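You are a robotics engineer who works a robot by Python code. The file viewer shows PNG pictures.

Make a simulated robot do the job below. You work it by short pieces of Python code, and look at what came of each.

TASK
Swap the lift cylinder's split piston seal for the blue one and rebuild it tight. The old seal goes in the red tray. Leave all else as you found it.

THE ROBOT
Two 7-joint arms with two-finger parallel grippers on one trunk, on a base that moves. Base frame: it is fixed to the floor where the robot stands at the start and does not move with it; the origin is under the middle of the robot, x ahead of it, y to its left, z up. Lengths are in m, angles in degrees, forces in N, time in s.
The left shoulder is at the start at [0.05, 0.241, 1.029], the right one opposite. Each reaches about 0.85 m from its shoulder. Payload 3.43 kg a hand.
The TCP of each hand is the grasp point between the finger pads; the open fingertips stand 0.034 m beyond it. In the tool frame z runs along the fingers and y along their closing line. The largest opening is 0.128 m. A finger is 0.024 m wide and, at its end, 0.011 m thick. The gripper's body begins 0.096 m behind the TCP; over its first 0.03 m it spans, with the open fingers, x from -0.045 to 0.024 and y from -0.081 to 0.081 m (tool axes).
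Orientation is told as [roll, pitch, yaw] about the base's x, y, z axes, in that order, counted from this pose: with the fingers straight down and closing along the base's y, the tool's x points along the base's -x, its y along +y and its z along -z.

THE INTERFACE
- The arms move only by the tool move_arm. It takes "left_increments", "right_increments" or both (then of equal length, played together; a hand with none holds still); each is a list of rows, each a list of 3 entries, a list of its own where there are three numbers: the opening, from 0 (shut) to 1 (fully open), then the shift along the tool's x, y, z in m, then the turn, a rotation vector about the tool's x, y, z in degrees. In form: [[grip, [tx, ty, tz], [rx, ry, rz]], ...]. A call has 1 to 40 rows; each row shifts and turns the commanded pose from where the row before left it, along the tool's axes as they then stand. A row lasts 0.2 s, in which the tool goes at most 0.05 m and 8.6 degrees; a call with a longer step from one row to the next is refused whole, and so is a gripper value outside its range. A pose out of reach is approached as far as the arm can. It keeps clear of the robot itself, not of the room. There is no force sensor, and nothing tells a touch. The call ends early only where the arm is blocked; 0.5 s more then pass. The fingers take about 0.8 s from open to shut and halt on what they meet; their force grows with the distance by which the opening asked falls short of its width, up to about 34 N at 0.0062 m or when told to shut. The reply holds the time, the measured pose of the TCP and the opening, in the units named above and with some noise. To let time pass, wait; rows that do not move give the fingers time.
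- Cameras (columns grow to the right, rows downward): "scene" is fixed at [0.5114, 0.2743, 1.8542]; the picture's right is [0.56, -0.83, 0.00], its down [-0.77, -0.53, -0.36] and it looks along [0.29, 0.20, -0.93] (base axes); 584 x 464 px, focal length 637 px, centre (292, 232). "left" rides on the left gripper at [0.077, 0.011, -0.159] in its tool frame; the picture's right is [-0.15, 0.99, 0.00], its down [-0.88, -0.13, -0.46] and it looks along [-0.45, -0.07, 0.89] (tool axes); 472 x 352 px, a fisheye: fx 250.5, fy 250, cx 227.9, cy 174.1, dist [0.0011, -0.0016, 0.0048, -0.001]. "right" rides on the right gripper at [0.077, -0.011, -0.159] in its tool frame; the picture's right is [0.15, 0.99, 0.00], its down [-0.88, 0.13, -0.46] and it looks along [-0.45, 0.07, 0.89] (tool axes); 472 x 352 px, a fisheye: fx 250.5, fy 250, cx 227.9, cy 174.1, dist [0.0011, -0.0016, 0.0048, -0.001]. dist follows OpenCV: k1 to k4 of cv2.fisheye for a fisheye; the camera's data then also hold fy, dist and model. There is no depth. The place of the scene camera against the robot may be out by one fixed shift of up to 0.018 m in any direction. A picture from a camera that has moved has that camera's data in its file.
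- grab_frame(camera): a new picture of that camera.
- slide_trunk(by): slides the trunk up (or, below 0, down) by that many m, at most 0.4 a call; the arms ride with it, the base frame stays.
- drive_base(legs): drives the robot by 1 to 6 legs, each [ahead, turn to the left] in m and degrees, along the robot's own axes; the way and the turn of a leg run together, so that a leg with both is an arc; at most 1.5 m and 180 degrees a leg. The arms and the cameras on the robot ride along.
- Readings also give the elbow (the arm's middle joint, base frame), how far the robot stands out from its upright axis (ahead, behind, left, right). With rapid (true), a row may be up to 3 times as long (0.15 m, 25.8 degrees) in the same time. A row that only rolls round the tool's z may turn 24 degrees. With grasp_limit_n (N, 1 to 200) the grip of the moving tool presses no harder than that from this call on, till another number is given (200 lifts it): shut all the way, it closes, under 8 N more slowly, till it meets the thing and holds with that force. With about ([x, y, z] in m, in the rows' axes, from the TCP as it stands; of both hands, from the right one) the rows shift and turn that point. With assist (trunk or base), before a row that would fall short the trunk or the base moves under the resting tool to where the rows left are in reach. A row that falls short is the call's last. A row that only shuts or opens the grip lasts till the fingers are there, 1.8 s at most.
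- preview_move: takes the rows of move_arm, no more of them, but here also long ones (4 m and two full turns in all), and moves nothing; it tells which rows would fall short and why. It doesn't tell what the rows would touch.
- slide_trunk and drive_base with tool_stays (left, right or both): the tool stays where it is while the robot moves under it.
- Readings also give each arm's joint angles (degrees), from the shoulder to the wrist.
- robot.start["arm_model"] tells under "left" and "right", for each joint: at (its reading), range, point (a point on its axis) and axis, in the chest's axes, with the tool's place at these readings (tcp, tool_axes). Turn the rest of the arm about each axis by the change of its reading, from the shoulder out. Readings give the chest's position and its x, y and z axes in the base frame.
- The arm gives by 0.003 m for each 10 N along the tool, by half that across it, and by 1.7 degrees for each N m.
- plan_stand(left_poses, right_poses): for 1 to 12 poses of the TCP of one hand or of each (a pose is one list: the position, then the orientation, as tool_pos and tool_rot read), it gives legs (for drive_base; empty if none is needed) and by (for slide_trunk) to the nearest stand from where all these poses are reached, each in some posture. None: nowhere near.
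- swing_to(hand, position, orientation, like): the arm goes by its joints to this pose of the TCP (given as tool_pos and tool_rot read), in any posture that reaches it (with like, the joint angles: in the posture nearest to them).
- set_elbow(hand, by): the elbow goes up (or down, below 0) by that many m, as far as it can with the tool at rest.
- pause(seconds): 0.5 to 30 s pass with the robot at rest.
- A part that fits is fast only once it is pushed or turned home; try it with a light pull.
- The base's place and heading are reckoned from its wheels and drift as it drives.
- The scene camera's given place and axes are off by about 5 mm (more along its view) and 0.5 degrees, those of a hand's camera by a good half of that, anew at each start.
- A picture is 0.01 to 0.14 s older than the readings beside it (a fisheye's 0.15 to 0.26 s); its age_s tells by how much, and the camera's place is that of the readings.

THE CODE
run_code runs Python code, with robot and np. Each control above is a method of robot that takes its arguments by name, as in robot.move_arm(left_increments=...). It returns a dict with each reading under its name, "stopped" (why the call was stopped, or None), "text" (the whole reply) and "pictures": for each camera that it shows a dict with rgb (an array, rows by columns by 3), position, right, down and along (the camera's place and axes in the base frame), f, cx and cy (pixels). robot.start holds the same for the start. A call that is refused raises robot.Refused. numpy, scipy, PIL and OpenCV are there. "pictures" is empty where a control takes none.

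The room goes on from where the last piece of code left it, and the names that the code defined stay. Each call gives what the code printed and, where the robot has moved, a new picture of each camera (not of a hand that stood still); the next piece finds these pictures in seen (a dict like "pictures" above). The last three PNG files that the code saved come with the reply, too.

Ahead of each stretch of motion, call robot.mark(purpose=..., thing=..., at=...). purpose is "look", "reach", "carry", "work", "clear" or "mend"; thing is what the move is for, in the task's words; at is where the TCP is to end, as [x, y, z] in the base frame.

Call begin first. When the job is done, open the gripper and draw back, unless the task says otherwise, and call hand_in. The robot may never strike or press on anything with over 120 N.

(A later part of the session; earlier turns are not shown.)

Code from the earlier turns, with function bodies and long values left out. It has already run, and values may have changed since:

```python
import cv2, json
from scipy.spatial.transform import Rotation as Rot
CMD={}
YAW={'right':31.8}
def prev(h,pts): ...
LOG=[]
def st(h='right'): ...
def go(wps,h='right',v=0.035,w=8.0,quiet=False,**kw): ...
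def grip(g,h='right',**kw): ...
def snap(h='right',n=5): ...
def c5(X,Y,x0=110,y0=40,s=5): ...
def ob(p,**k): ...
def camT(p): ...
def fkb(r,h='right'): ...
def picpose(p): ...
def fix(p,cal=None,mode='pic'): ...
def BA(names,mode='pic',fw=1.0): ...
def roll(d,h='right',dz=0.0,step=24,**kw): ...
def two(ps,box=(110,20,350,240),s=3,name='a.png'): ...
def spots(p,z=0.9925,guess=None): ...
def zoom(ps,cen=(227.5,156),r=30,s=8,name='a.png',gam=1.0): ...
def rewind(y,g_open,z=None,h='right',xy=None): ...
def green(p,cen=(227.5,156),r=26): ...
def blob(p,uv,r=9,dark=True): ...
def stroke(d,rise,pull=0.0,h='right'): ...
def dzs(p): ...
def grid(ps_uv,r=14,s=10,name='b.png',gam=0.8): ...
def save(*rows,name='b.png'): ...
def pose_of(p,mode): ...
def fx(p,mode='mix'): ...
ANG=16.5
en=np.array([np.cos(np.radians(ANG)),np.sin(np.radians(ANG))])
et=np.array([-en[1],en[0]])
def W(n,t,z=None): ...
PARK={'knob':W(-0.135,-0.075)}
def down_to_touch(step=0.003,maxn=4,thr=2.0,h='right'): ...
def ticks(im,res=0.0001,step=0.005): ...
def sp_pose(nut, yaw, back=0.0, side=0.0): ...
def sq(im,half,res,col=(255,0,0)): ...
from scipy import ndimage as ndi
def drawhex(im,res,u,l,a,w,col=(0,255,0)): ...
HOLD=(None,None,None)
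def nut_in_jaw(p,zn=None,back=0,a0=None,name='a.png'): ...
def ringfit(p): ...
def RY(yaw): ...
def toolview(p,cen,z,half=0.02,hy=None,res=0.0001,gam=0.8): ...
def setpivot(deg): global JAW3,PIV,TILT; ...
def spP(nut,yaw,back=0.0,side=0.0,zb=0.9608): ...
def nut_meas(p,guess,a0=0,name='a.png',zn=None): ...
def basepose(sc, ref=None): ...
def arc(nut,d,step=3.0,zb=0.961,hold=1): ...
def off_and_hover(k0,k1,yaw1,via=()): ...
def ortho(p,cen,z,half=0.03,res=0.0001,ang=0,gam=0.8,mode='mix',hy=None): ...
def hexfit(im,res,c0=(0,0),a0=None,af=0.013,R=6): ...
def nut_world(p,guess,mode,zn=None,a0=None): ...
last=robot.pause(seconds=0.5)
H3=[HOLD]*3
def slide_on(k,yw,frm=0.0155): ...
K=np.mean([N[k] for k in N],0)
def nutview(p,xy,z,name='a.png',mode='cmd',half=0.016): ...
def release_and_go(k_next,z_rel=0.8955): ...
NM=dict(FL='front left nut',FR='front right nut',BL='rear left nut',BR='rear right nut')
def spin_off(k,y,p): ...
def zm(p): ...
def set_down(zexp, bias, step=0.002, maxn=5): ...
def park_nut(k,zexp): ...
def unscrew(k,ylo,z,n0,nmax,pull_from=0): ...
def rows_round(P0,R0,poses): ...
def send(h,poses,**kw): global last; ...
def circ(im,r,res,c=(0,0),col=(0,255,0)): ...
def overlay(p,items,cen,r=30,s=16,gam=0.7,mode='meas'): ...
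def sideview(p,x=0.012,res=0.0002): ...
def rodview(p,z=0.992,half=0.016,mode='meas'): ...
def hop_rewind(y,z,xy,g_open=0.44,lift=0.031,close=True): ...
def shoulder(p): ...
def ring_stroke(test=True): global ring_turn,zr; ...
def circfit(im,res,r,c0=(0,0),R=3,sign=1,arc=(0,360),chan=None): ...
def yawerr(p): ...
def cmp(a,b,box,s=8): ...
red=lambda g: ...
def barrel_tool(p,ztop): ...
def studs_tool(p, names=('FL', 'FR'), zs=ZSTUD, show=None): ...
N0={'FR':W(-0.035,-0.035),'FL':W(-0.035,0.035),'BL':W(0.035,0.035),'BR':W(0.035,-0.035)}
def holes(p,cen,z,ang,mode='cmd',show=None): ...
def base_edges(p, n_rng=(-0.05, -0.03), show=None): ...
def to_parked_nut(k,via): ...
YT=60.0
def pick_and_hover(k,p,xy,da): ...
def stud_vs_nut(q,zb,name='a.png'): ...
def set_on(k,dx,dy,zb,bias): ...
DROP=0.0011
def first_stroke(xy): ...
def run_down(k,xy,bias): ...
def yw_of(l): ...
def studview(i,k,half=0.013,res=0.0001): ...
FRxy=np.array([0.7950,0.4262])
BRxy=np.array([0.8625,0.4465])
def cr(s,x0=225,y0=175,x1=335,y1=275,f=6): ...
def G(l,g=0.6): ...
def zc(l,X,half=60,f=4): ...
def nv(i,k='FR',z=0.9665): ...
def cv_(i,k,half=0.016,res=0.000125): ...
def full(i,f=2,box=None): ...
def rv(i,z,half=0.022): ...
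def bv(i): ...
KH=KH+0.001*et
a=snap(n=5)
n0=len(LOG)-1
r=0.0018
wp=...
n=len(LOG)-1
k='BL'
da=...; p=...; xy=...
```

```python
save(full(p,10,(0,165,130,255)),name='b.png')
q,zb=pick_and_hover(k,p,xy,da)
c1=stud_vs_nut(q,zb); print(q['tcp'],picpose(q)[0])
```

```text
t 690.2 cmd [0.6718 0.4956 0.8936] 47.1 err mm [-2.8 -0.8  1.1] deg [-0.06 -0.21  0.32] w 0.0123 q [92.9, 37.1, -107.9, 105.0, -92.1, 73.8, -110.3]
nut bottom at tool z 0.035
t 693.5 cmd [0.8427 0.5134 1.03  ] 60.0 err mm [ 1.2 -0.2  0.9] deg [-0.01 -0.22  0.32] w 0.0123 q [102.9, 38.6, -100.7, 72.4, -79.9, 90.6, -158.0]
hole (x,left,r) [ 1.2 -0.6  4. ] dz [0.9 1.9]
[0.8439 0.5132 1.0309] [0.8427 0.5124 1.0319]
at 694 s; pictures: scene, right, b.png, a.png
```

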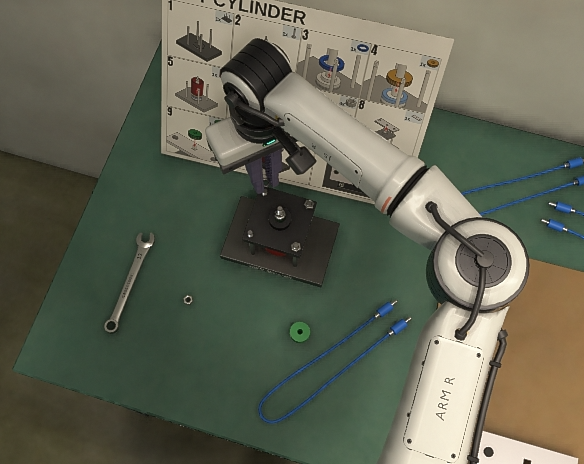

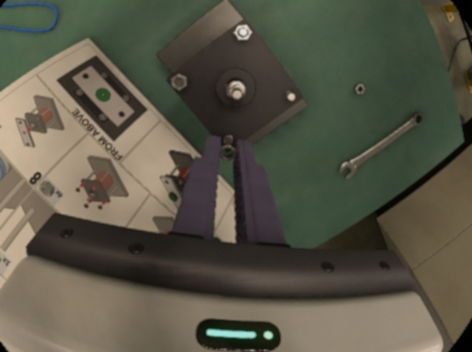

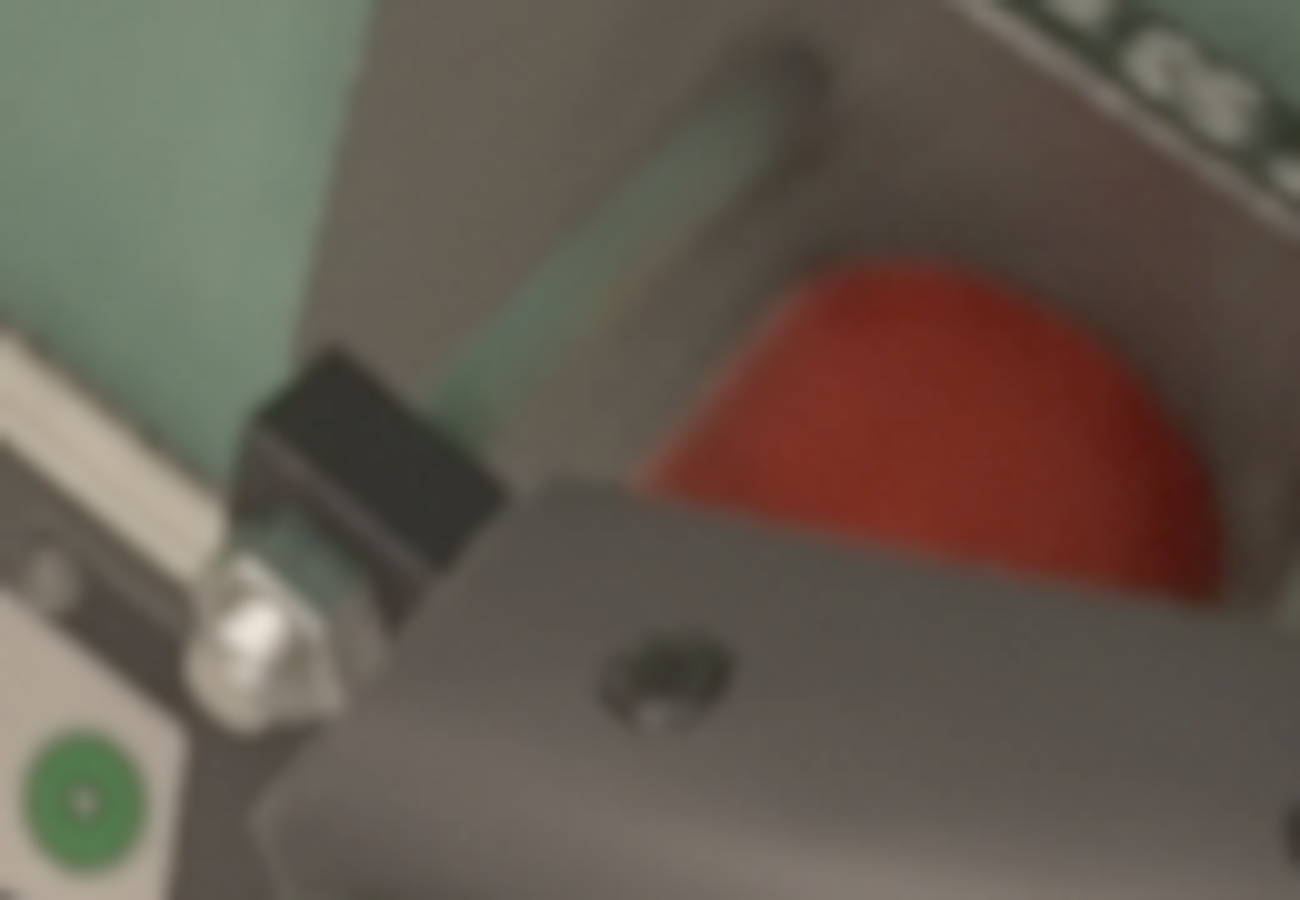

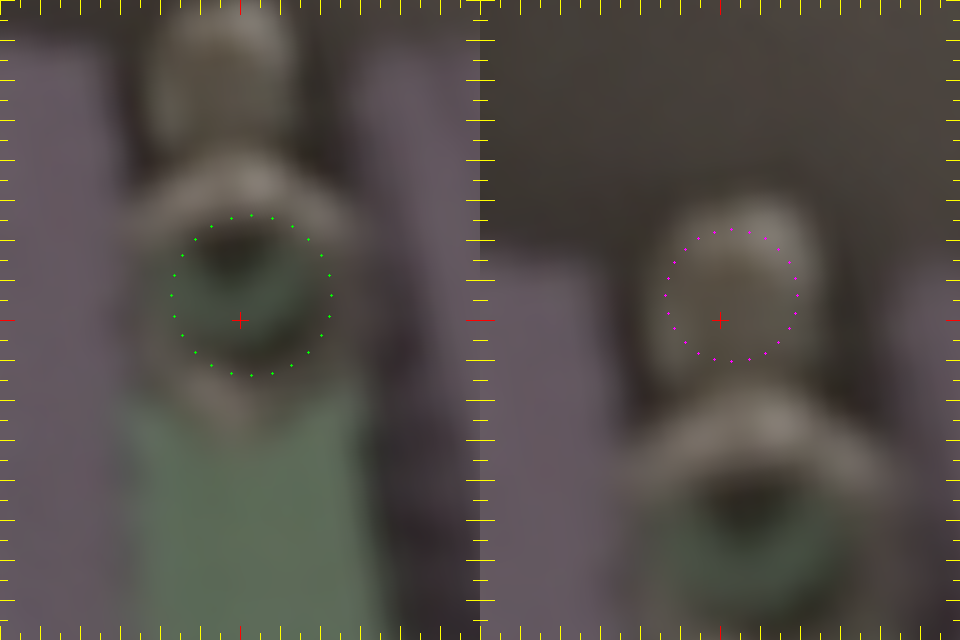

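```python
xy=CMD['right'][0][:2]+(CMD['right'][1]@np.array([-0.0011,0.0003,0]))[:2]+[0.0005,0]
robot.mark(purpose='carry',thing=NM[k],at=[*xy,1.008])
go([([*xy,0.9738+zb-0.0016],None,0,0.007)]+H3)
q2=snap(); print('nut bottom',round(zm(q2)-zb,4),q2['tcp'],picpose(q2)[0])
c1=stud_vs_nut(q2,zb)
```

```text
t 695.0 cmd [0.8434 0.5146 1.0072] 60.0 err mm [-0.2  0.1  1.2] deg [-0.01 -0.22  0.32] w 0.0123 q [100.6, 38.3, -101.1, 72.2, -81.0, 88.3, -158.0]
nut bottom 0.9741 [0.8432 0.5147 1.0084] [0.8432 0.5156 1.0096]
hole (x,left,r) [1.2 0.  3.8] dz [1.2 2.4]
at 695 s; pictures: scene, right, a.png
```

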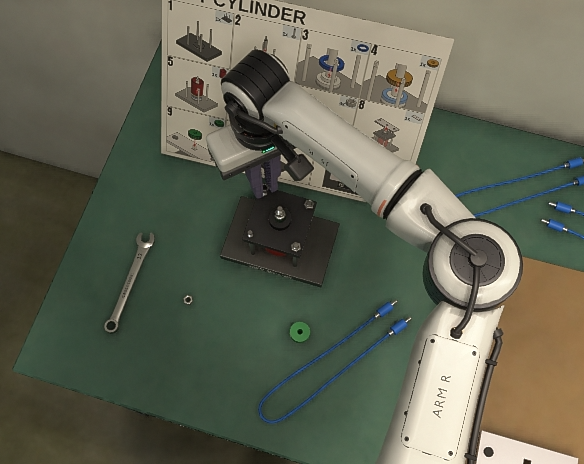

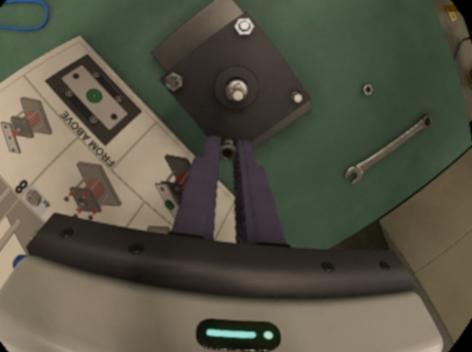

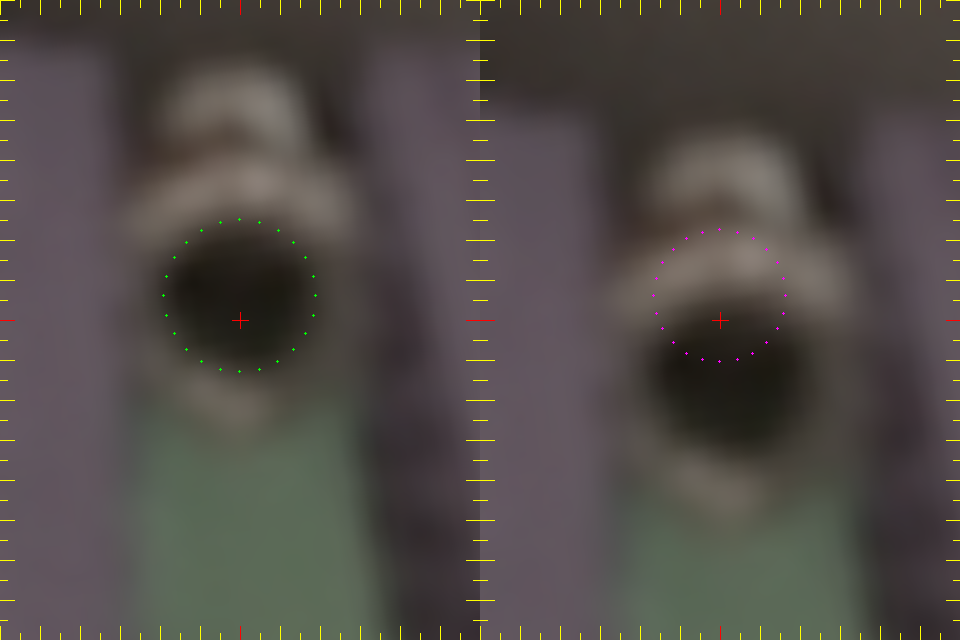

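```python
xy=CMD['right'][0][:2]+(CMD['right'][1]@np.array([0.0015,0.0001,0]))[:2]+[0.0003,0]
robot.mark(purpose='work',thing=NM[k],at=[*xy,1.0])
go([([*xy,1.0062],None,0,0.002),([*xy,0.9655+zb-0.0015-0.0016],None,0,0.0025)]+H3)
q2=snap(); print('nut bottom',round(zm(q2)-zb,4),q2['tcp'],picpose(q2)[0])
save(ticks(toolview(q2,(0,0),zb-0.0065,half=0.014,hy=0.016,res=0.00005,gam=0.7),0.00005,0.001),name='a.png')
```

```text
t 696.7 cmd [0.843  0.5134 0.9974] 60.0 err mm [-0.9  0.5  3.2] deg [ 0.25 -0.37  0.22] w 0.0123 q [99.8, 39.0, -101.2, 73.4, -81.6, 87.1, -157.4]
nut bottom 0.9652 [0.8421 0.5139 1.0006] [0.8421 0.5134 0.9997]
at 697 s; pictures: scene, right, a.png
```

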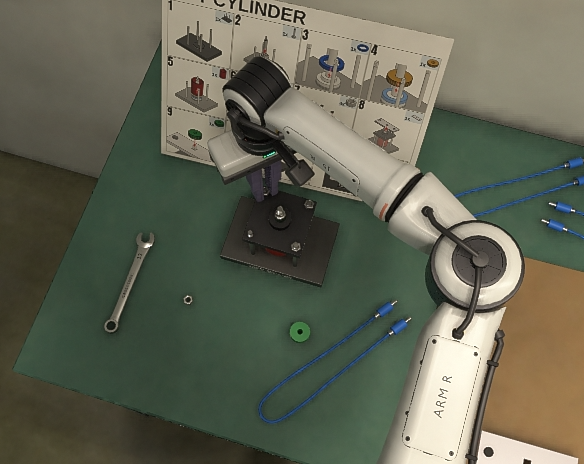

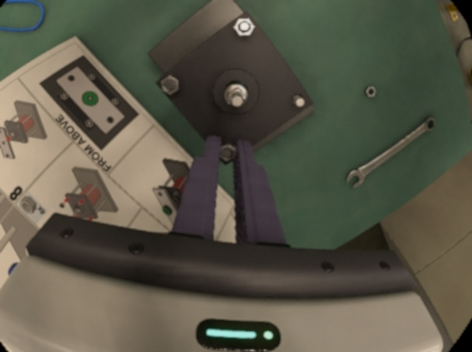

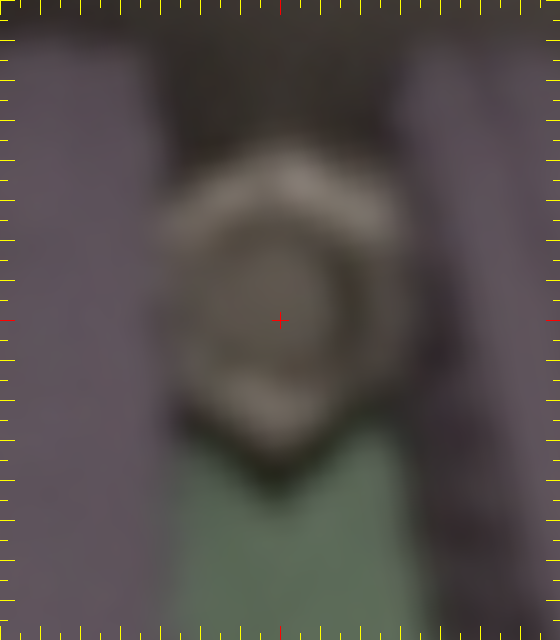

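```python
xyBL=xy.copy()
ok,za=first_stroke(xy); print(ok)
if ok:
    rewind(YT,0.19,z=0.9646+0.0355-0.0016); a=snap(n=4); iA=len(LOG)-1; print(zm(a),a['w'])
    tot=300
    for d in (144,156):
        stroke(-d,-DROP*d/300); tot+=d; b=snap(n=1); print(tot,'z',round(zm(b),4),'yaw err',round(yawerr(b),2),'w',b['w'])
        if b['w']>0.0126: break
```

```text
after stroke 0.9999 after pull 0.9989 yaw err 0.59
True
t 704.6 cmd [0.8429 0.5133 0.9985] 60.0 err mm [-1.  -0.   0.6] deg [ 0.22 -0.01  0.52] w 0.0121 q [99.3, 39.0, -100.8, 73.3, -81.8, 87.2, -157.8]
0.9996174617252884 0.0121
444 z 0.999 yaw err 0.41 w 0.0139
at 706 s; pictures: scene, right
```

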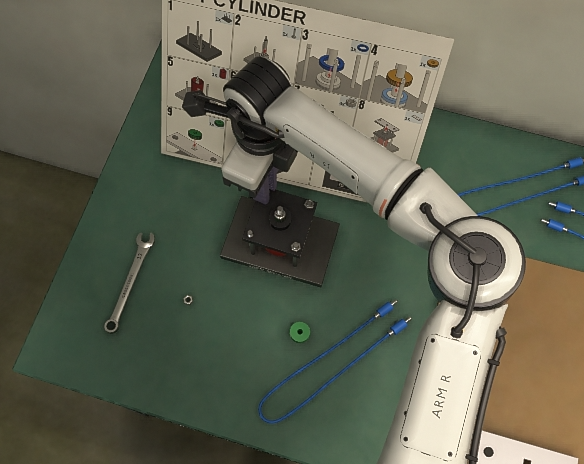

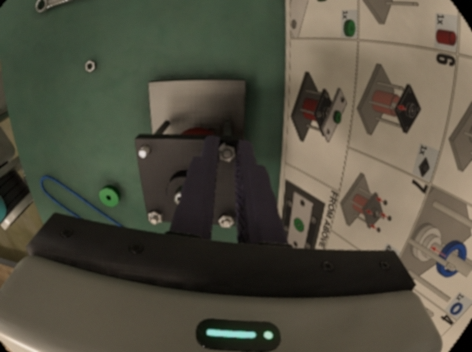

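```python
p=snap(n=16); n=len(LOG)-1
save(full(p,9,(125,95,265,235)),name='a.png')
save(np.hstack([bv(n),bv(272),bv(285)]),name='b.png')
print(nut_world(p,N0['BL'],'mix',zn=0.9705))
```

```text
(array([0.8418, 0.5149]), np.float64(0.025311154031283662), np.float64(0.013094273807061496))
at 706 s; pictures: a.png, b.png
```

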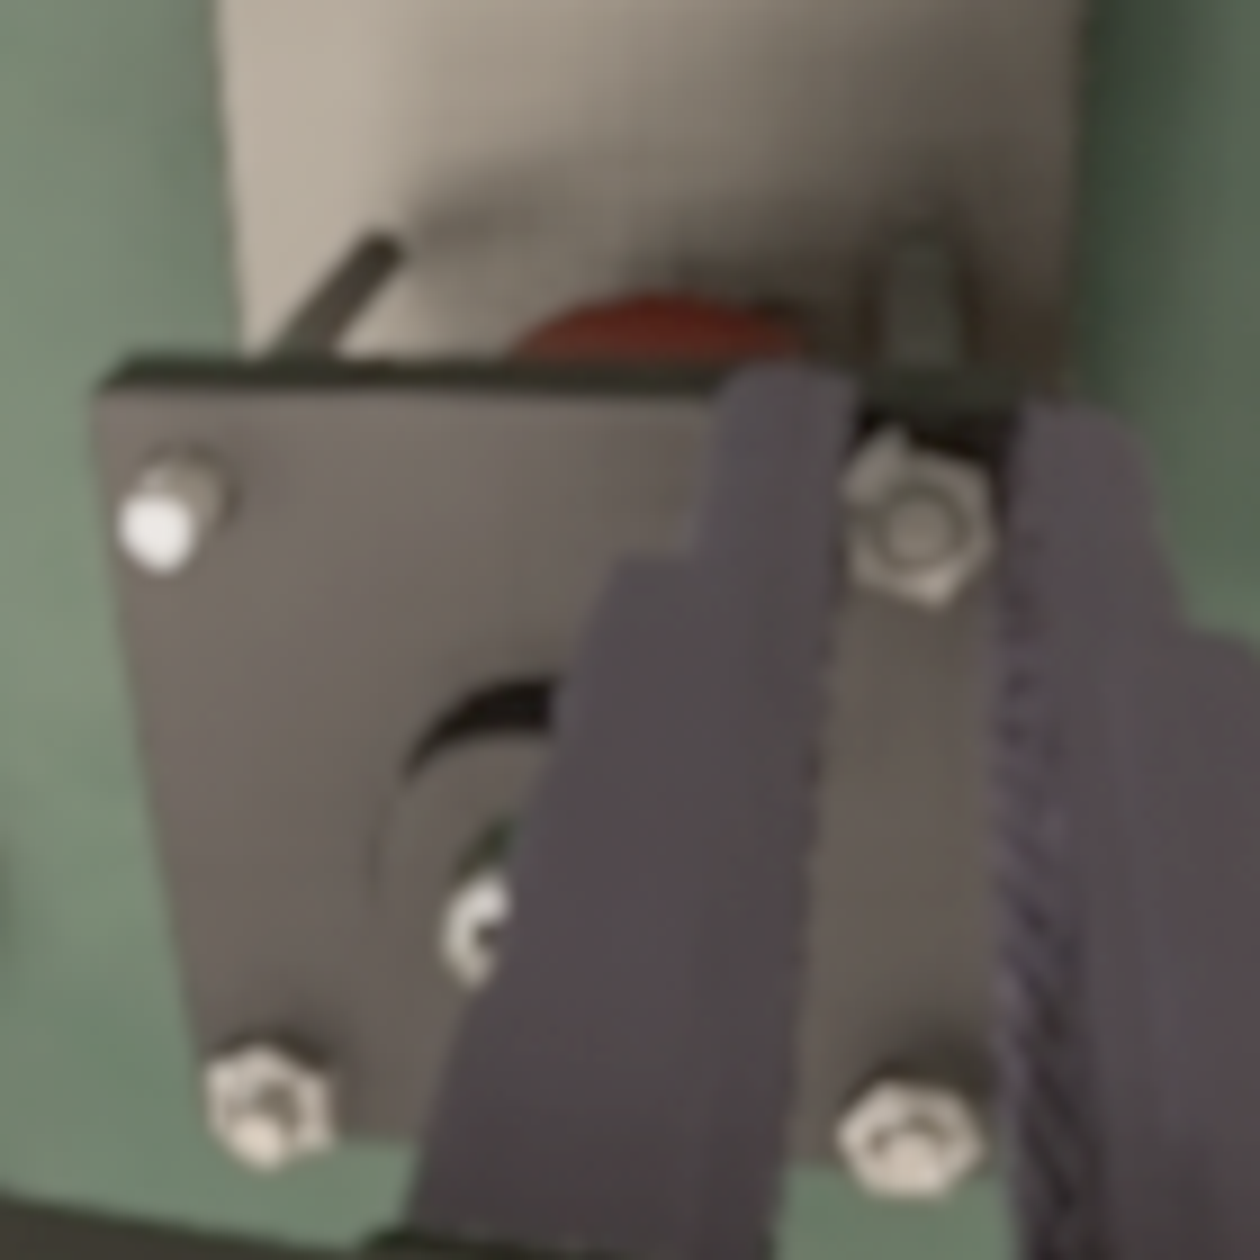

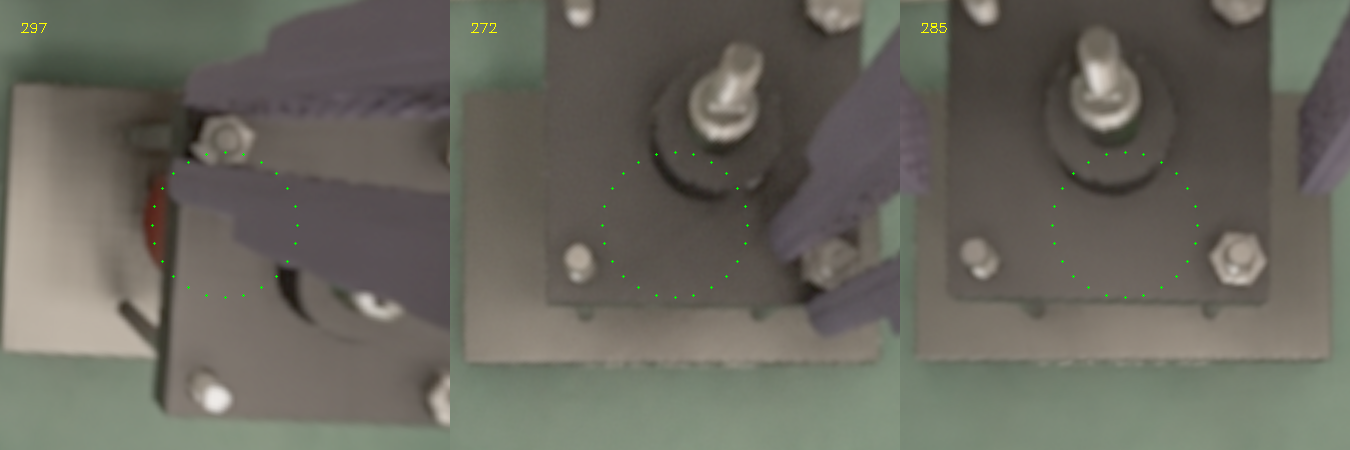

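```python
robot.mark(purpose='mend',thing=NM['BL'],at=[*xyBL,1.0])
stroke(54,0.0001); a=snap(n=1); print(a['w'],yawerr(a))
stroke(96,0.0004); a=snap(n=1); print(a['w'],yawerr(a),YAW)
grip(0.2)
robot.mark(purpose='mend',thing='head',at=[*KH,0.985])
KH=np.array([0.8178,0.4708])
go([([*xyBL,1.015],None,0.2,0.02),([*(xyBL+0.15*(KH-xyBL)),1.048],55,0.3),([*KH,1.048],22,0.85),([*KH,1.03],16.5,0.85),([*KH,0.998],16.5,0.85,0.02),([*KH,0.9835],16.5,0.78,0.008),HOLD])
grip(0); a=snap(n=6); n0=len(LOG)-1; print(zm(a),a['w'],a['tcp'])
go([([*KH,0.9885],16.5,0,0.002)]+H3); p=snap(n=8); n=len(LOG)-1; print(zm(p),p['tcp'])
save(np.hstack([cv_(i,k_) for i in (n0,n) for k_ in ('BL','FL')]),np.hstack([ortho(l,K,0.960,half=0.064,res=0.00025,ang=ANG,gam=0.55,mode='meas') for l in (a,p)]),name='a.png')
```

```text
0.0121 -0.0034013771698940404
0.0121 0.12766694315468174 {'right': 66.0}
t 709.3 cmd [0.8429 0.5133 0.9985] 66.0 err mm [0.4 0.3 1.3] deg [ 0.1  -0.26  0.32] w 0.0251 q [99.4, 38.8, -100.8, 73.0, -81.9, 87.5, -163.7]
t 712.4 cmd [0.8178 0.4708 0.9835] 16.5 err mm [ 0.5 -0.5  1.5] deg [ 0.09 -0.29  0.32] w 0.0993 q [101.5, 47.4, -104.8, 88.2, -82.3, 84.0, -108.0]
t 713.5 cmd [0.8178 0.4708 0.9835] 16.5 err mm [ 0.6 -0.5  1.6] deg [-0.01 -0.32  0.32] w 0.0898 q [101.5, 47.3, -104.8, 88.3, -82.3, 84.0, -107.9]
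0.9856534001368327 0.0898 [0.8184 0.4703 0.9851]
t 714.8 cmd [0.8178 0.4708 0.9885] 16.5 err mm [ 0.7 -0.5 -3.4] deg [-0.01 -0.32  0.32] w 0.0898 q [101.6, 47.5, -104.7, 88.6, -82.4, 84.1, -107.7]
0.9856337914018698 [0.8185 0.4703 0.9851]
at 715 s; pictures: scene, right, a.png
```

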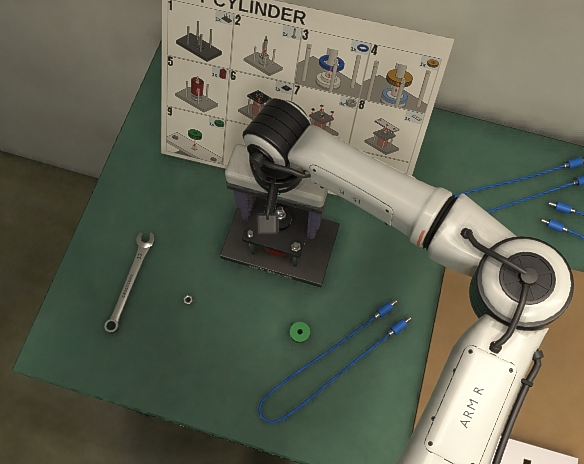

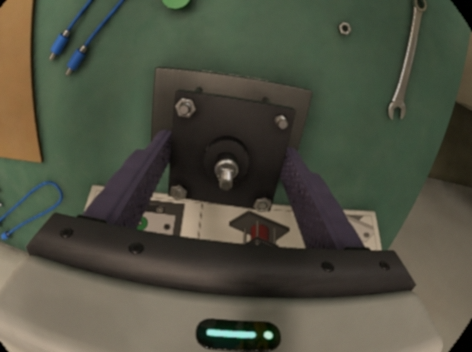

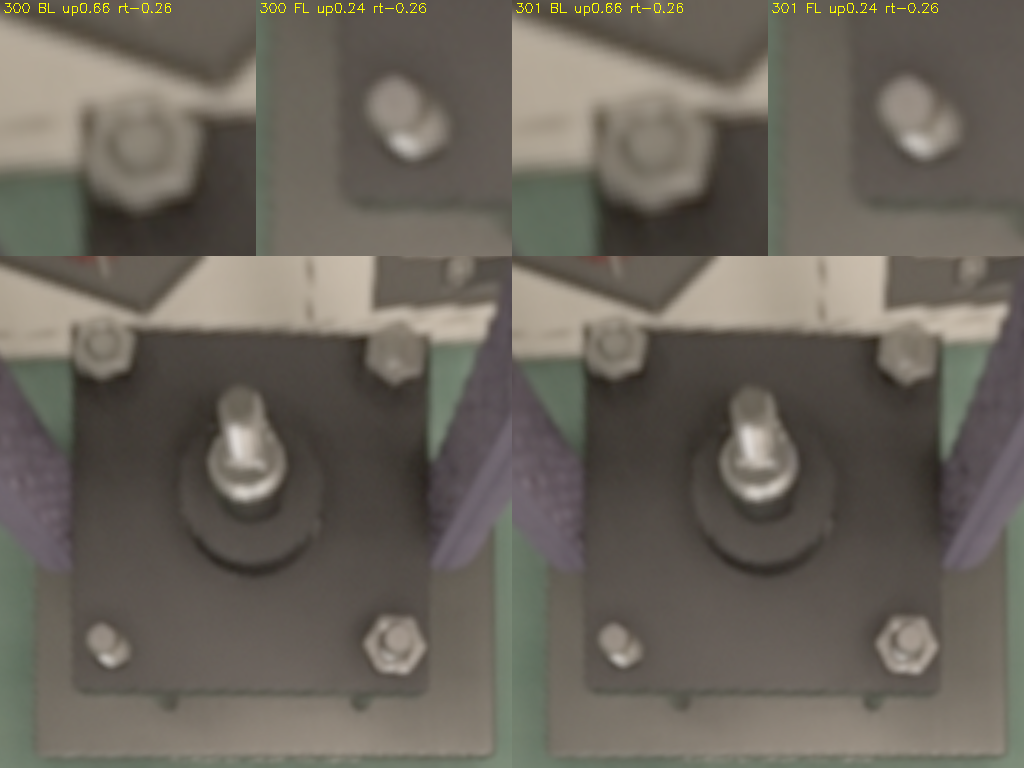

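```python
def nv2(i,k='FR',z=0.9665,half=0.011):
    l=LOG[i]; c=fx(l,'meas')['position']; d=N0[k]-c[:2]; s=np.linalg.norm(d)/(c[2]-0.968); a=np.degrees(np.arctan2(d[1],d[0]))
    im0=ortho(l,N0[k],z,half=0.018,res=0.0001,ang=a,gam=0.8,mode='meas'); u,lf,ca,w=hexfit(im0,0.0001)
    dd=d/np.linalg.norm(d); cen=N0[k]+u*dd+lf*np.array([-dd[1],dd[0]])
    im=ortho(l,cen,z,half=half,res=0.00008,ang=a,gam=1.0,mode='meas').astype(np.float32)
    im=im+1.0*(ndi.gaussian_filter(im,(4,4,0))-ndi.gaussian_filter(im,(14,14,0))); im=np.clip(im/np.percentile(im,99.5),0,1)**0.9*255
    im=ticks(drawhex(im.astype(np.uint8).copy(),0.00008,0,0,ca,w),0.00008,0.001)
    cv2.putText(im,'%d %s s%.2f a%.0f'%(i,k,s,(a+ca)%60),(20,28),cv2.FONT_HERSHEY_SIMPLEX,0.5,(255,255,0),1); return im
save(np.hstack([nv2(i) for i in (55,61,73,83,85)]),np.hstack([nv2(i) for i in (261,269,297,300,282)]),np.hstack([nv2(i,'BR') for i in (55,61,297,282,270)]),name='a.png')
```

```text
at 715 s; pictures: a.png
```

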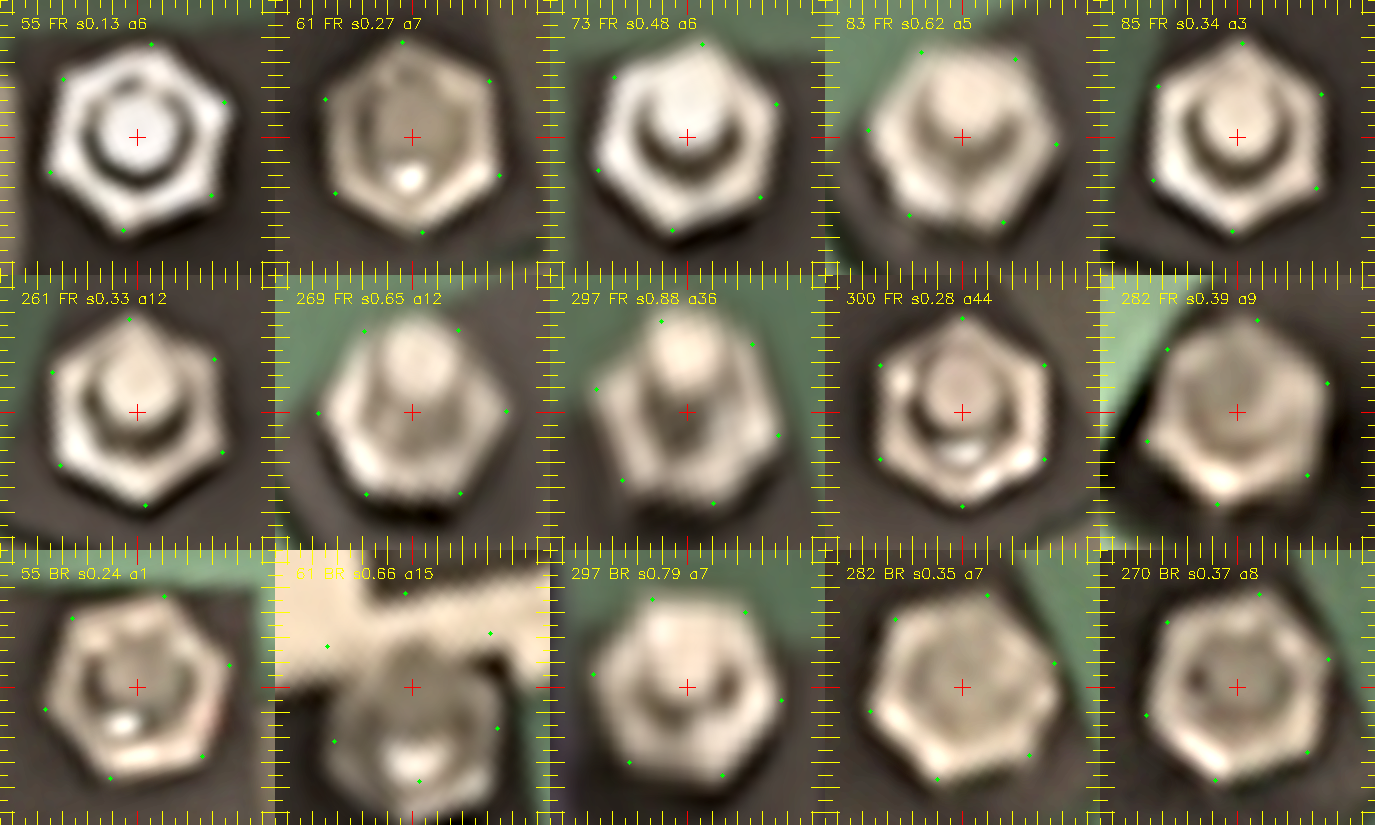

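```python
robot.mark(purpose='mend',thing=NM['FR'],at=[*FRxy,0.995])
go([([*KH,0.984],None,0)],quiet=True); grip(0.8)
go([([*KH,1.0],None,0.8,0.02),([*KH,1.046],10,0.8),([*(FRxy+0.2*(KH-FRxy)),1.047],-150,0.25),([*FRxy,1.035],-195,0.2),([*FRxy,1.008],-200,0.2,0.02),([*FRxy,0.9932],-200,0.2,0.008),HOLD],w=20)
grip(0); a=snap(n=2); print(zm(a),a['w'])
for d in (30,120,120):
    stroke(d,0.00125*d/360); b=snap(n=1); print(YAW['right'],round(zm(b),4),b['w'],round(yawerr(b),2))
    if b['w']>0.0126: break
go(H3,quiet=True); p=snap(n=10); n=len(LOG)-1
save(np.hstack([ortho(l,K,0.960,half=0.064,res=0.00025,ang=ANG,gam=0.55,mode='meas') for l in (LOG[n-4],LOG[n-2],p)]),name='a.png')
```

```text
t 716.0 cmd [0.8178 0.4708 0.984 ] 16.5 err mm [-0.2 -1.2  2.8] deg [-0.01 -0.32  0.32] w 0.1026 q [101.7, 47.5, -104.6, 88.5, -82.3, 84.3, -107.8]
t 719.9 cmd [0.795  0.4262 0.9932] -200 err mm [1.2 0.1 1.7] deg [ 0.06 -0.13  0.52] w 0.0259 q [114.1, 53.5, -118.2, 100.9, -77.7, 79.2, 111.5]
t 720.5 cmd [0.795  0.4262 0.9932] -200 err mm [0.4 0.1 0.5] deg [ 0.06 -0.13  0.62] w 0.0122 q [114.1, 53.5, -118.2, 100.9, -77.7, 79.2, 111.4]
0.9943350512615661 0.0122
-170 0.9945 0.0137 -0.02
at 722 s; pictures: scene, right, a.png
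```

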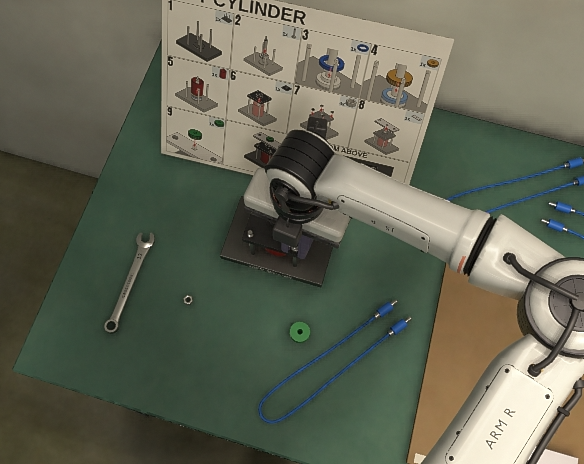

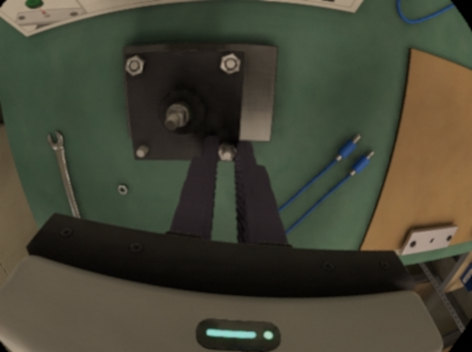

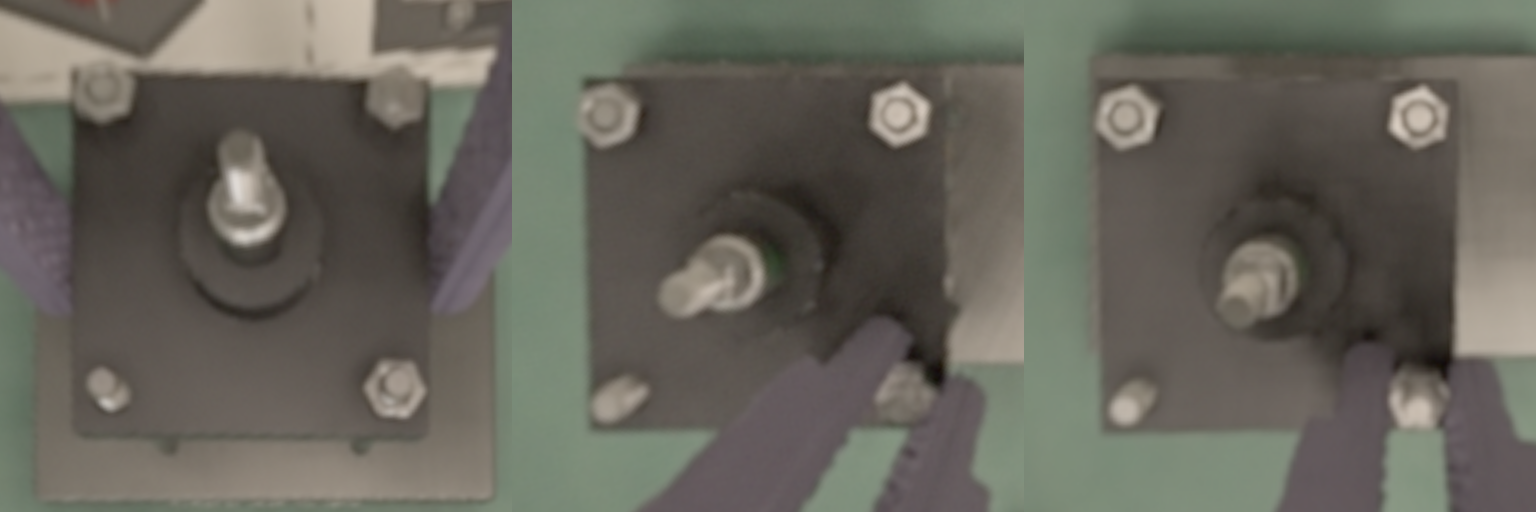

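```python
print(nut_world(p,N0['FR'],'mix',zn=0.9655))
for i in range(3):
    roll(30,step=7.5); b=snap(n=1); print(YAW['right'],round(zm(b),4),b['w'],round(yawerr(b),2))
    if i==1 and b['w']>0.0134: break
```

```text
(array([0.7965, 0.4268]), np.float64(47.53471034459629), np.float64(0.013181778556431852))
t 723.0 cmd [0.795  0.4262 0.9933] -140 err mm [-0.9 -0.9  0.5] deg [ 0.33 -0.24  0.42] w 0.0125 q [111.3, 54.6, -114.2, 101.5, -79.6, 81.0, 52.4]
-140 0.9944 0.0125 0.33
t 724.2 cmd [0.795  0.4262 0.9933] -110 err mm [-1.2 -1.2  0.4] deg [ 0.31 -0.32  0.02] w 0.0138 q [110.8, 54.8, -113.4, 101.5, -79.9, 81.4, 22.8]
-110 0.994 0.0138 -0.03
at 724 s; pictures: scene, right
```

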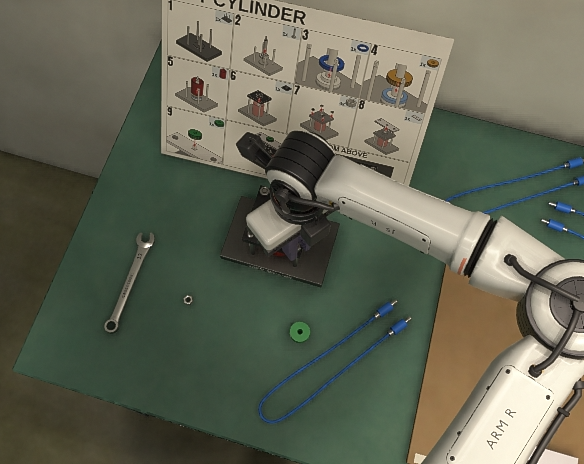

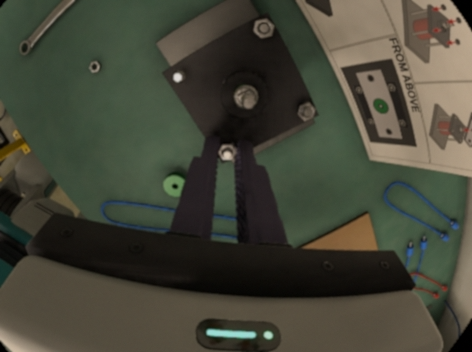

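```python
robot.mark(purpose='mend',thing=NM['BL'],at=[*xyBL,1.0])
grip(0.2)
xyBL=np.array([0.8428,0.5134])
go([([*FRxy,1.012],None,0.2,0.02),([*FRxy,1.046],-130,0.2),([*K,1.049],-180,0.2),([*xyBL,1.044],-228,0.2),([*xyBL,1.014],-234,0.2,0.02),([*xyBL,0.9985],-234,0.2,0.008),HOLD],w=16)
grip(0); a=snap(n=2); print(zm(a),a['w'],yawerr(a))
for d in (30,120,120):
    stroke(d,0.00125*d/360); b=snap(n=1); print(YAW['right'],round(zm(b),4),b['w'],round(yawerr(b),2))
    if b['w']>0.0126: break
```

```text
t 725.2 cmd [0.795  0.4262 0.9933] -110 err mm [-1.5 -0.7  0.4] deg [ 0.31 -0.32  0.32] w 0.0258 q [110.7, 54.7, -113.4, 101.4, -79.8, 81.5, 22.5]
t 728.4 cmd [0.8429 0.5134 0.9985] -234 err mm [-1.3 -0.6  0.5] deg [-0.07 -0.42  0.32] w 0.0258 q [110.0, 35.8, -119.9, 73.5, -69.5, 78.2, 134.3]
t 729.1 cmd [0.8429 0.5134 0.9985] -234 err mm [-0.8 -0.5  0.4] deg [ 0.07 -0.44  0.22] w 0.0124 q [110.0, 35.8, -119.9, 73.5, -69.5, 78.1, 134.4]
0.9996084733186323 0.0124 0.1837273605576361
-204 1.0003 0.0123 -0.0
-84 1.0009 0.0123 0.21
36 1.0016 0.0123 0.21
at 733 s; pictures: scene, right
```

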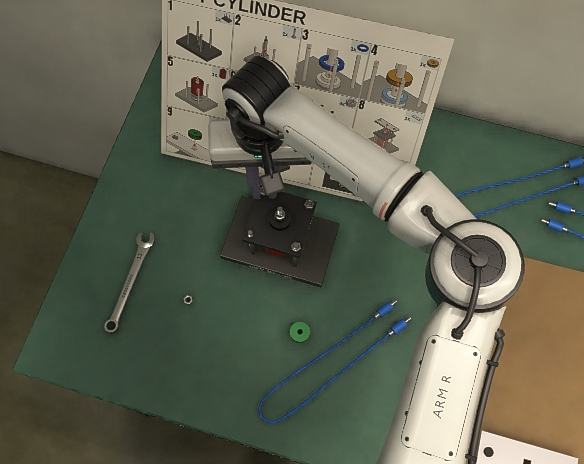

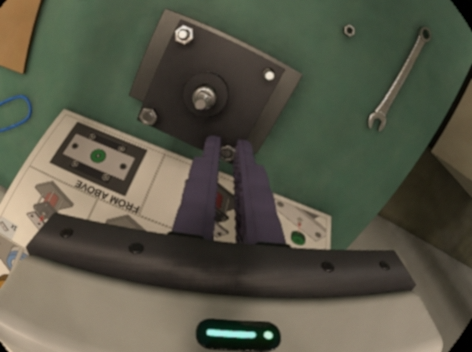

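```python
p=snap(n=6); xy_,aFR,w_=nut_world(p,N0['FR'],'mix',zn=0.9655); print(xy_,aFR,w_)
yF=-240+((aFR+240+12)%60)-12; print(yF)
robot.mark(purpose='mend',thing=NM['FR'],at=[*FRxy,0.995])
grip(0.2)
go([([*xyBL,1.016],None,0.2,0.02),([*xyBL,1.046],10,0.2),([*K,1.05],-110,0.2),([*FRxy,1.044],yF+22,0.2),([*FRxy,1.010],yF,0.2,0.02),([*FRxy,0.9935],yF,0.2,0.008),HOLD],w=20)
grip(0); a=snap(n=2); print(zm(a),a['w'],yawerr(a)); iA=len(LOG)-1
for d in (30,120,150):
    stroke(d,0.00125*d/360); b=snap(n=1); print(YAW['right'],round(zm(b),4),b['w'],round(yawerr(b),2))
    if b['w']>0.0126: break
```

```text
[0.7981 0.4262] 45.21478017483982 0.01295289132811991
-194.7852198251602
t 733.4 cmd [0.8429 0.5134 0.9994] 36 err mm [-0.9 -0.   1.8] deg [ 0.26 -0.18  0.32] w 0.026 q [100.7, 38.9, -102.4, 73.4, -80.6, 86.7, -133.6]
t 737.3 cmd [0.795  0.4262 0.9935] -194.8 err mm [-1.7 -1.6  1.1] deg [-0.03 -0.1   0.32] w 0.026 q [115.4, 53.4, -119.8, 101.3, -77.0, 78.6, 106.5]
t 738.1 cmd [0.795  0.4262 0.9935] -194.8 err mm [-1.3  1.1  0.6] deg [-0.03 -0.1   0.32] w 0.0122 q [115.3, 53.0, -119.7, 101.1, -76.9, 78.6, 106.6]
0.9939018695562867 0.0122 0.33752693014835344
-164.7852198251602 0.9947 0.0122 0.25
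-44.7852198251602 0.9954 0.0122 0.27
!! None chest axes: [[0.6524, 0.7578, -0.0008], [-0.7578, 0.6524, -0.0002], [0.0004, 0.0007, 1.0]]
Traceback (most recent call last):
  File "code171", line 8, in <module>
    stroke(d,0.00125*d/360); b=snap(n=1); print(YAW['right'],round(zm(b),4),b['w'],round(yawerr(b),2))
    ~~~~~~^^^^^^^^^^^^^^^^^
  File "code23", line 6, in stroke
    YAW[h]=y0+d; return send(h,poses,rapid=True)
                        ~~~~^^^^^^^^^^^^^^^^^^^^
  File "code76", line 17, in send
    y=r[h+'_tool_rot'][2]; YAW[h]=y+360*round((YAW.get(h,y)-y)/360); raise RuntimeError('move stopped')
                                                                     ^^^^^^^^^^^^^^^^^^^^^^^^^^^^^^^^^^
RuntimeError: move stopped
at 742 s; pictures: scene, right
```

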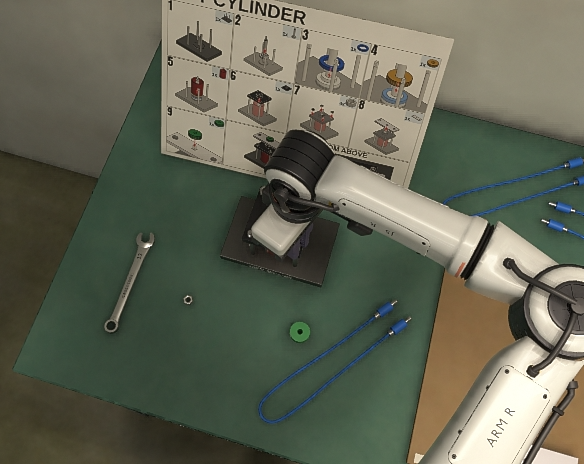

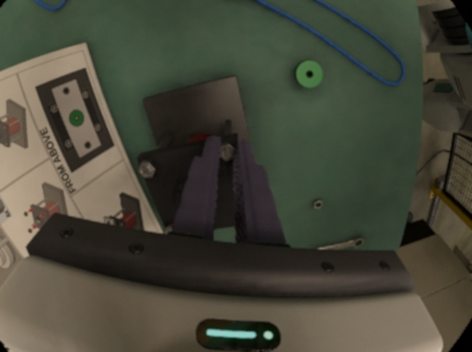

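```python
print(last['text']); print(CMD['right'],YAW); st()
p=snap(n=8); n=len(LOG)-1
save(np.hstack([ortho(l,K,0.960,half=0.064,res=0.00025,ang=ANG,gam=0.55,mode='meas') for l in (LOG[iA],LOG[n-1],p)]),name='a.png')
```

```text
time: 742.2
left_tool_pos: [0.1998, 0.851, 1.2297]
left_tool_rot: [0.0, 0.0, 49.3]
left_grip_width: 0.128
left_joint angles: [-13.1, 127.1, 27.8, 85.5, 125.8, -101.9, 12.8]
left_elbow: [-0.0255, 0.6637, 1.3915]
right_tool_pos: [0.7941, 0.4279, 0.9955]
right_tool_rot: [-0.1, -0.6, 86.3]
right_grip_width: 0.0122
right_joint angles: [103.1, 56.3, -102.7, 101.3, -83.5, 86.3, -172.9]
right_elbow: [0.7909, 0.124, 1.2464]
right hand out of reach, approached as far as the arm can: row 7 (row 7: joint 7 at its end (1 is at the shoulder); short by 0.001 m and 20.0 degrees)
right joints allow a turn about the tool's z of: [340.0, 0.0]
trunk travel left (down, up): [-0.38, 0.021]
robot x, y, heading: [0.2649, 0.2648, 49.0]
stands out: [0.524, 0.28, 0.552, 0.555]
chest position: [0.2687, 0.2645, 1.2061]
chest axes: [[0.6524, 0.7578, -0.0008], [-0.7578, 0.6524, -0.0002], [0.0004, 0.0007, 1.0]]
[array([0.7941, 0.4279, 0.9955]), array([[-0.0645, -0.9979,  0.0024],
       [-0.9979,  0.0646,  0.0103],
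       [-0.0105, -0.0017, -0.9999]]), 0.0] {'right': 86.3}
t 742.2 cmd [0.7941 0.4279 0.9955] 86.3 err mm [0. 0. 0.] deg [0. 0. 0.] w 0.0122 q [103.1, 56.3, -102.7, 101.3, -83.5, 86.3, -172.9]
at 742 s; pictures: a.png
```

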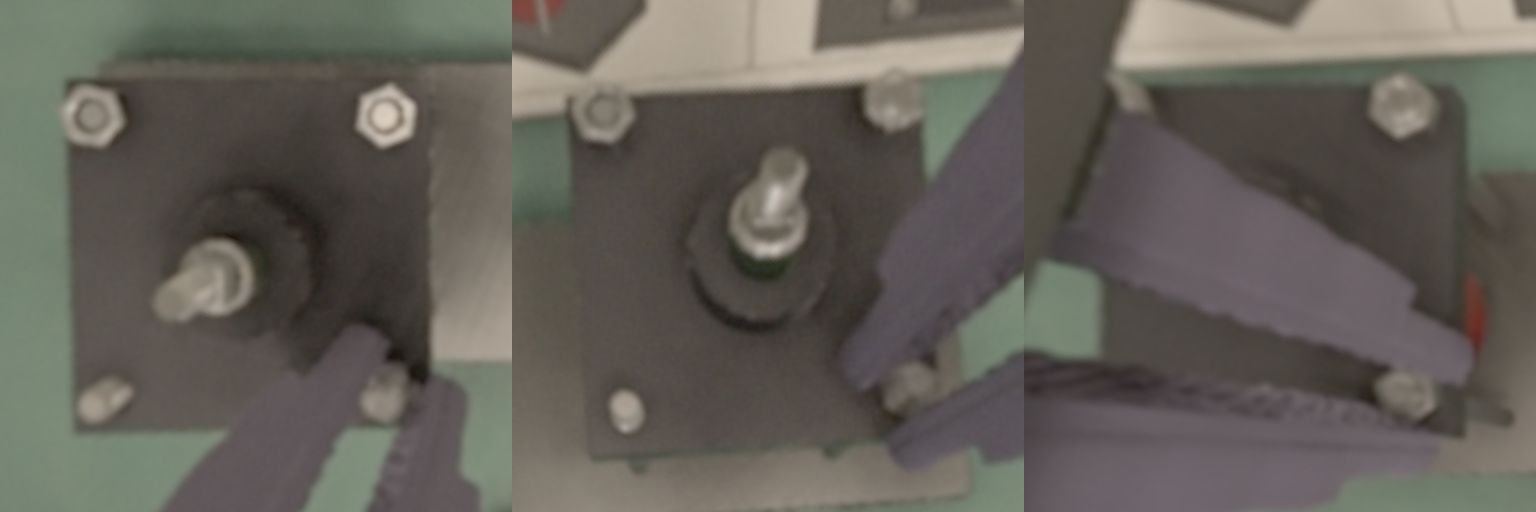

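```python
robot.mark(purpose='reach',thing=NM['BR'],at=[*BRxy,1.008])
grip(0.2)
go([([*FRxy,1.012],80,0.2,0.015),([*(FRxy+0.01*en-0.006*et),1.016],76,0.2),([*(BRxy-0.012*en-0.006*et),1.016],67,0.2),([*BRxy,1.011],67,0.2,0.012)]+H3)
p=snap(n=12); n=len(LOG)-1
save(np.hstack([nv2(85),nv2(n),nv2(261)]),np.hstack([studview(LOG[i],'FL') for i in (85,n,261)]),np.hstack([cv_(i,'FL') for i in (85,n,261)]),name='a.png')
```

```text
t 743.1 cmd [0.7941 0.4279 0.9955] 86.3 err mm [ 0.6 -3.1  0.9] deg [-0.7   0.05 -0.4 ] w 0.0261 q [103.1, 56.0, -102.8, 101.0, -83.3, 86.8, -172.6]
t 745.1 cmd [0.8625 0.4465 1.011 ] 67 err mm [ 0.4 -5.   1.1] deg [-0.36 -0.08 -0.1 ] w 0.0261 q [102.5, 51.3, -101.5, 82.9, -82.2, 89.6, -166.7]
at 745 s; pictures: scene, right, a.png
```

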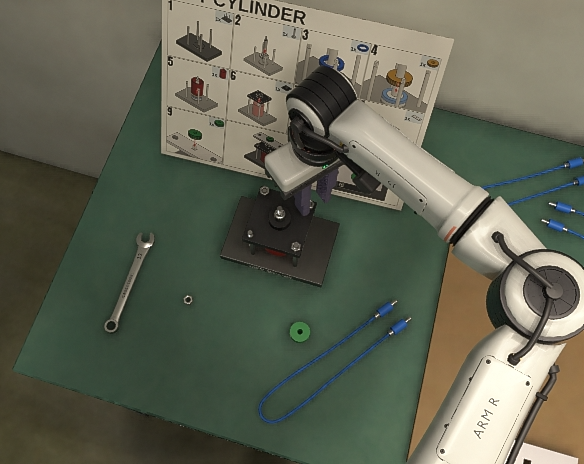

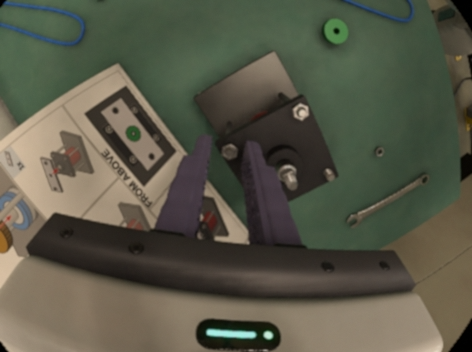

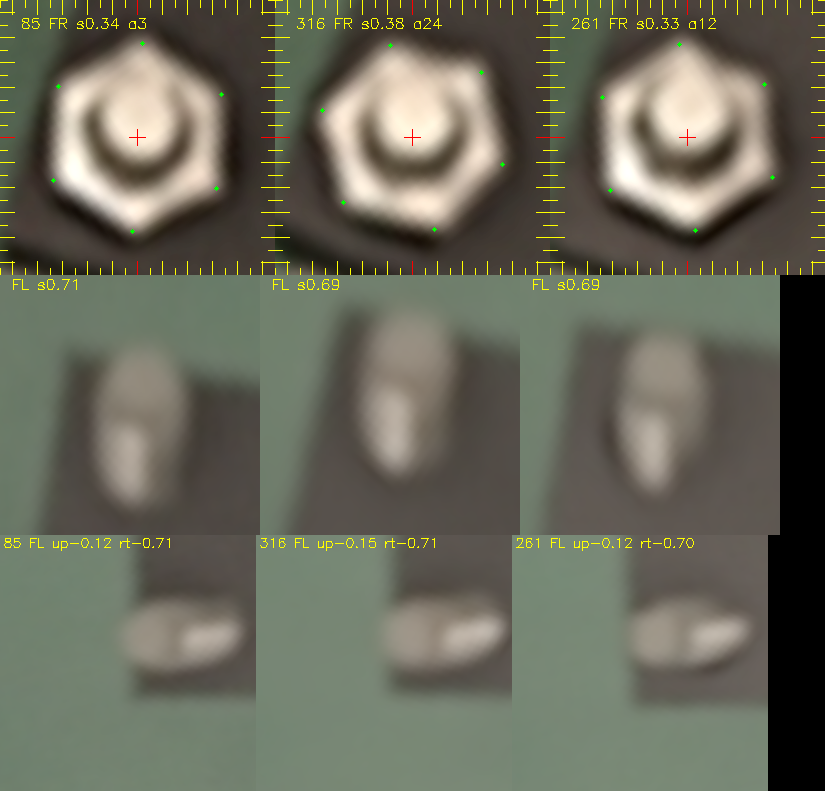

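```python
r=robot.preview_move(right_increments=[[0.2,[0,0,0],[0,0,0]]]); print(r.keys() if isinstance(r,dict) else r); print(r['text'])
for l in LOG[-2:]:
    P,R=picpose(l); print(np.round((P-l['cmd'][0])*1000,1),np.round(Rot.from_matrix(R@l['cmd'][1].T).as_rotvec(degrees=True),2))
E=[];ER=[]
for l in LOG[205:312]:
    if l['cmd'][0][2]>0.98 and abs(dzs(l)[0]-1.5)<2:
        for P,R in (picpose(l),(l['tcp'],l['R'])):
            E.append(P-l['cmd'][0]); ER.append(Rot.from_matrix(R@l['cmd'][1].T).as_rotvec(degrees=True))
print(np.mean(E,0)*1000,np.std(E,0)*1000,np.mean(ER,0),np.std(ER,0))
```

```text
dict_keys(['stopped', 'text', 'every row is in reach', 'pictures'])
every row is in reach
[-0.2 -0.7  0.8] [-0.   -0.02 -0.06]
[ 0.2 -6.4  0.9] [-0.31 -0.04 -0.21]
[-0.4151  0.1313  1.7225] [0.8509 0.8593 0.8265] [ 0.1933 -0.2273  0.3205] [0.172  0.1827 0.2394]
at 745 s; pictures: scene
```

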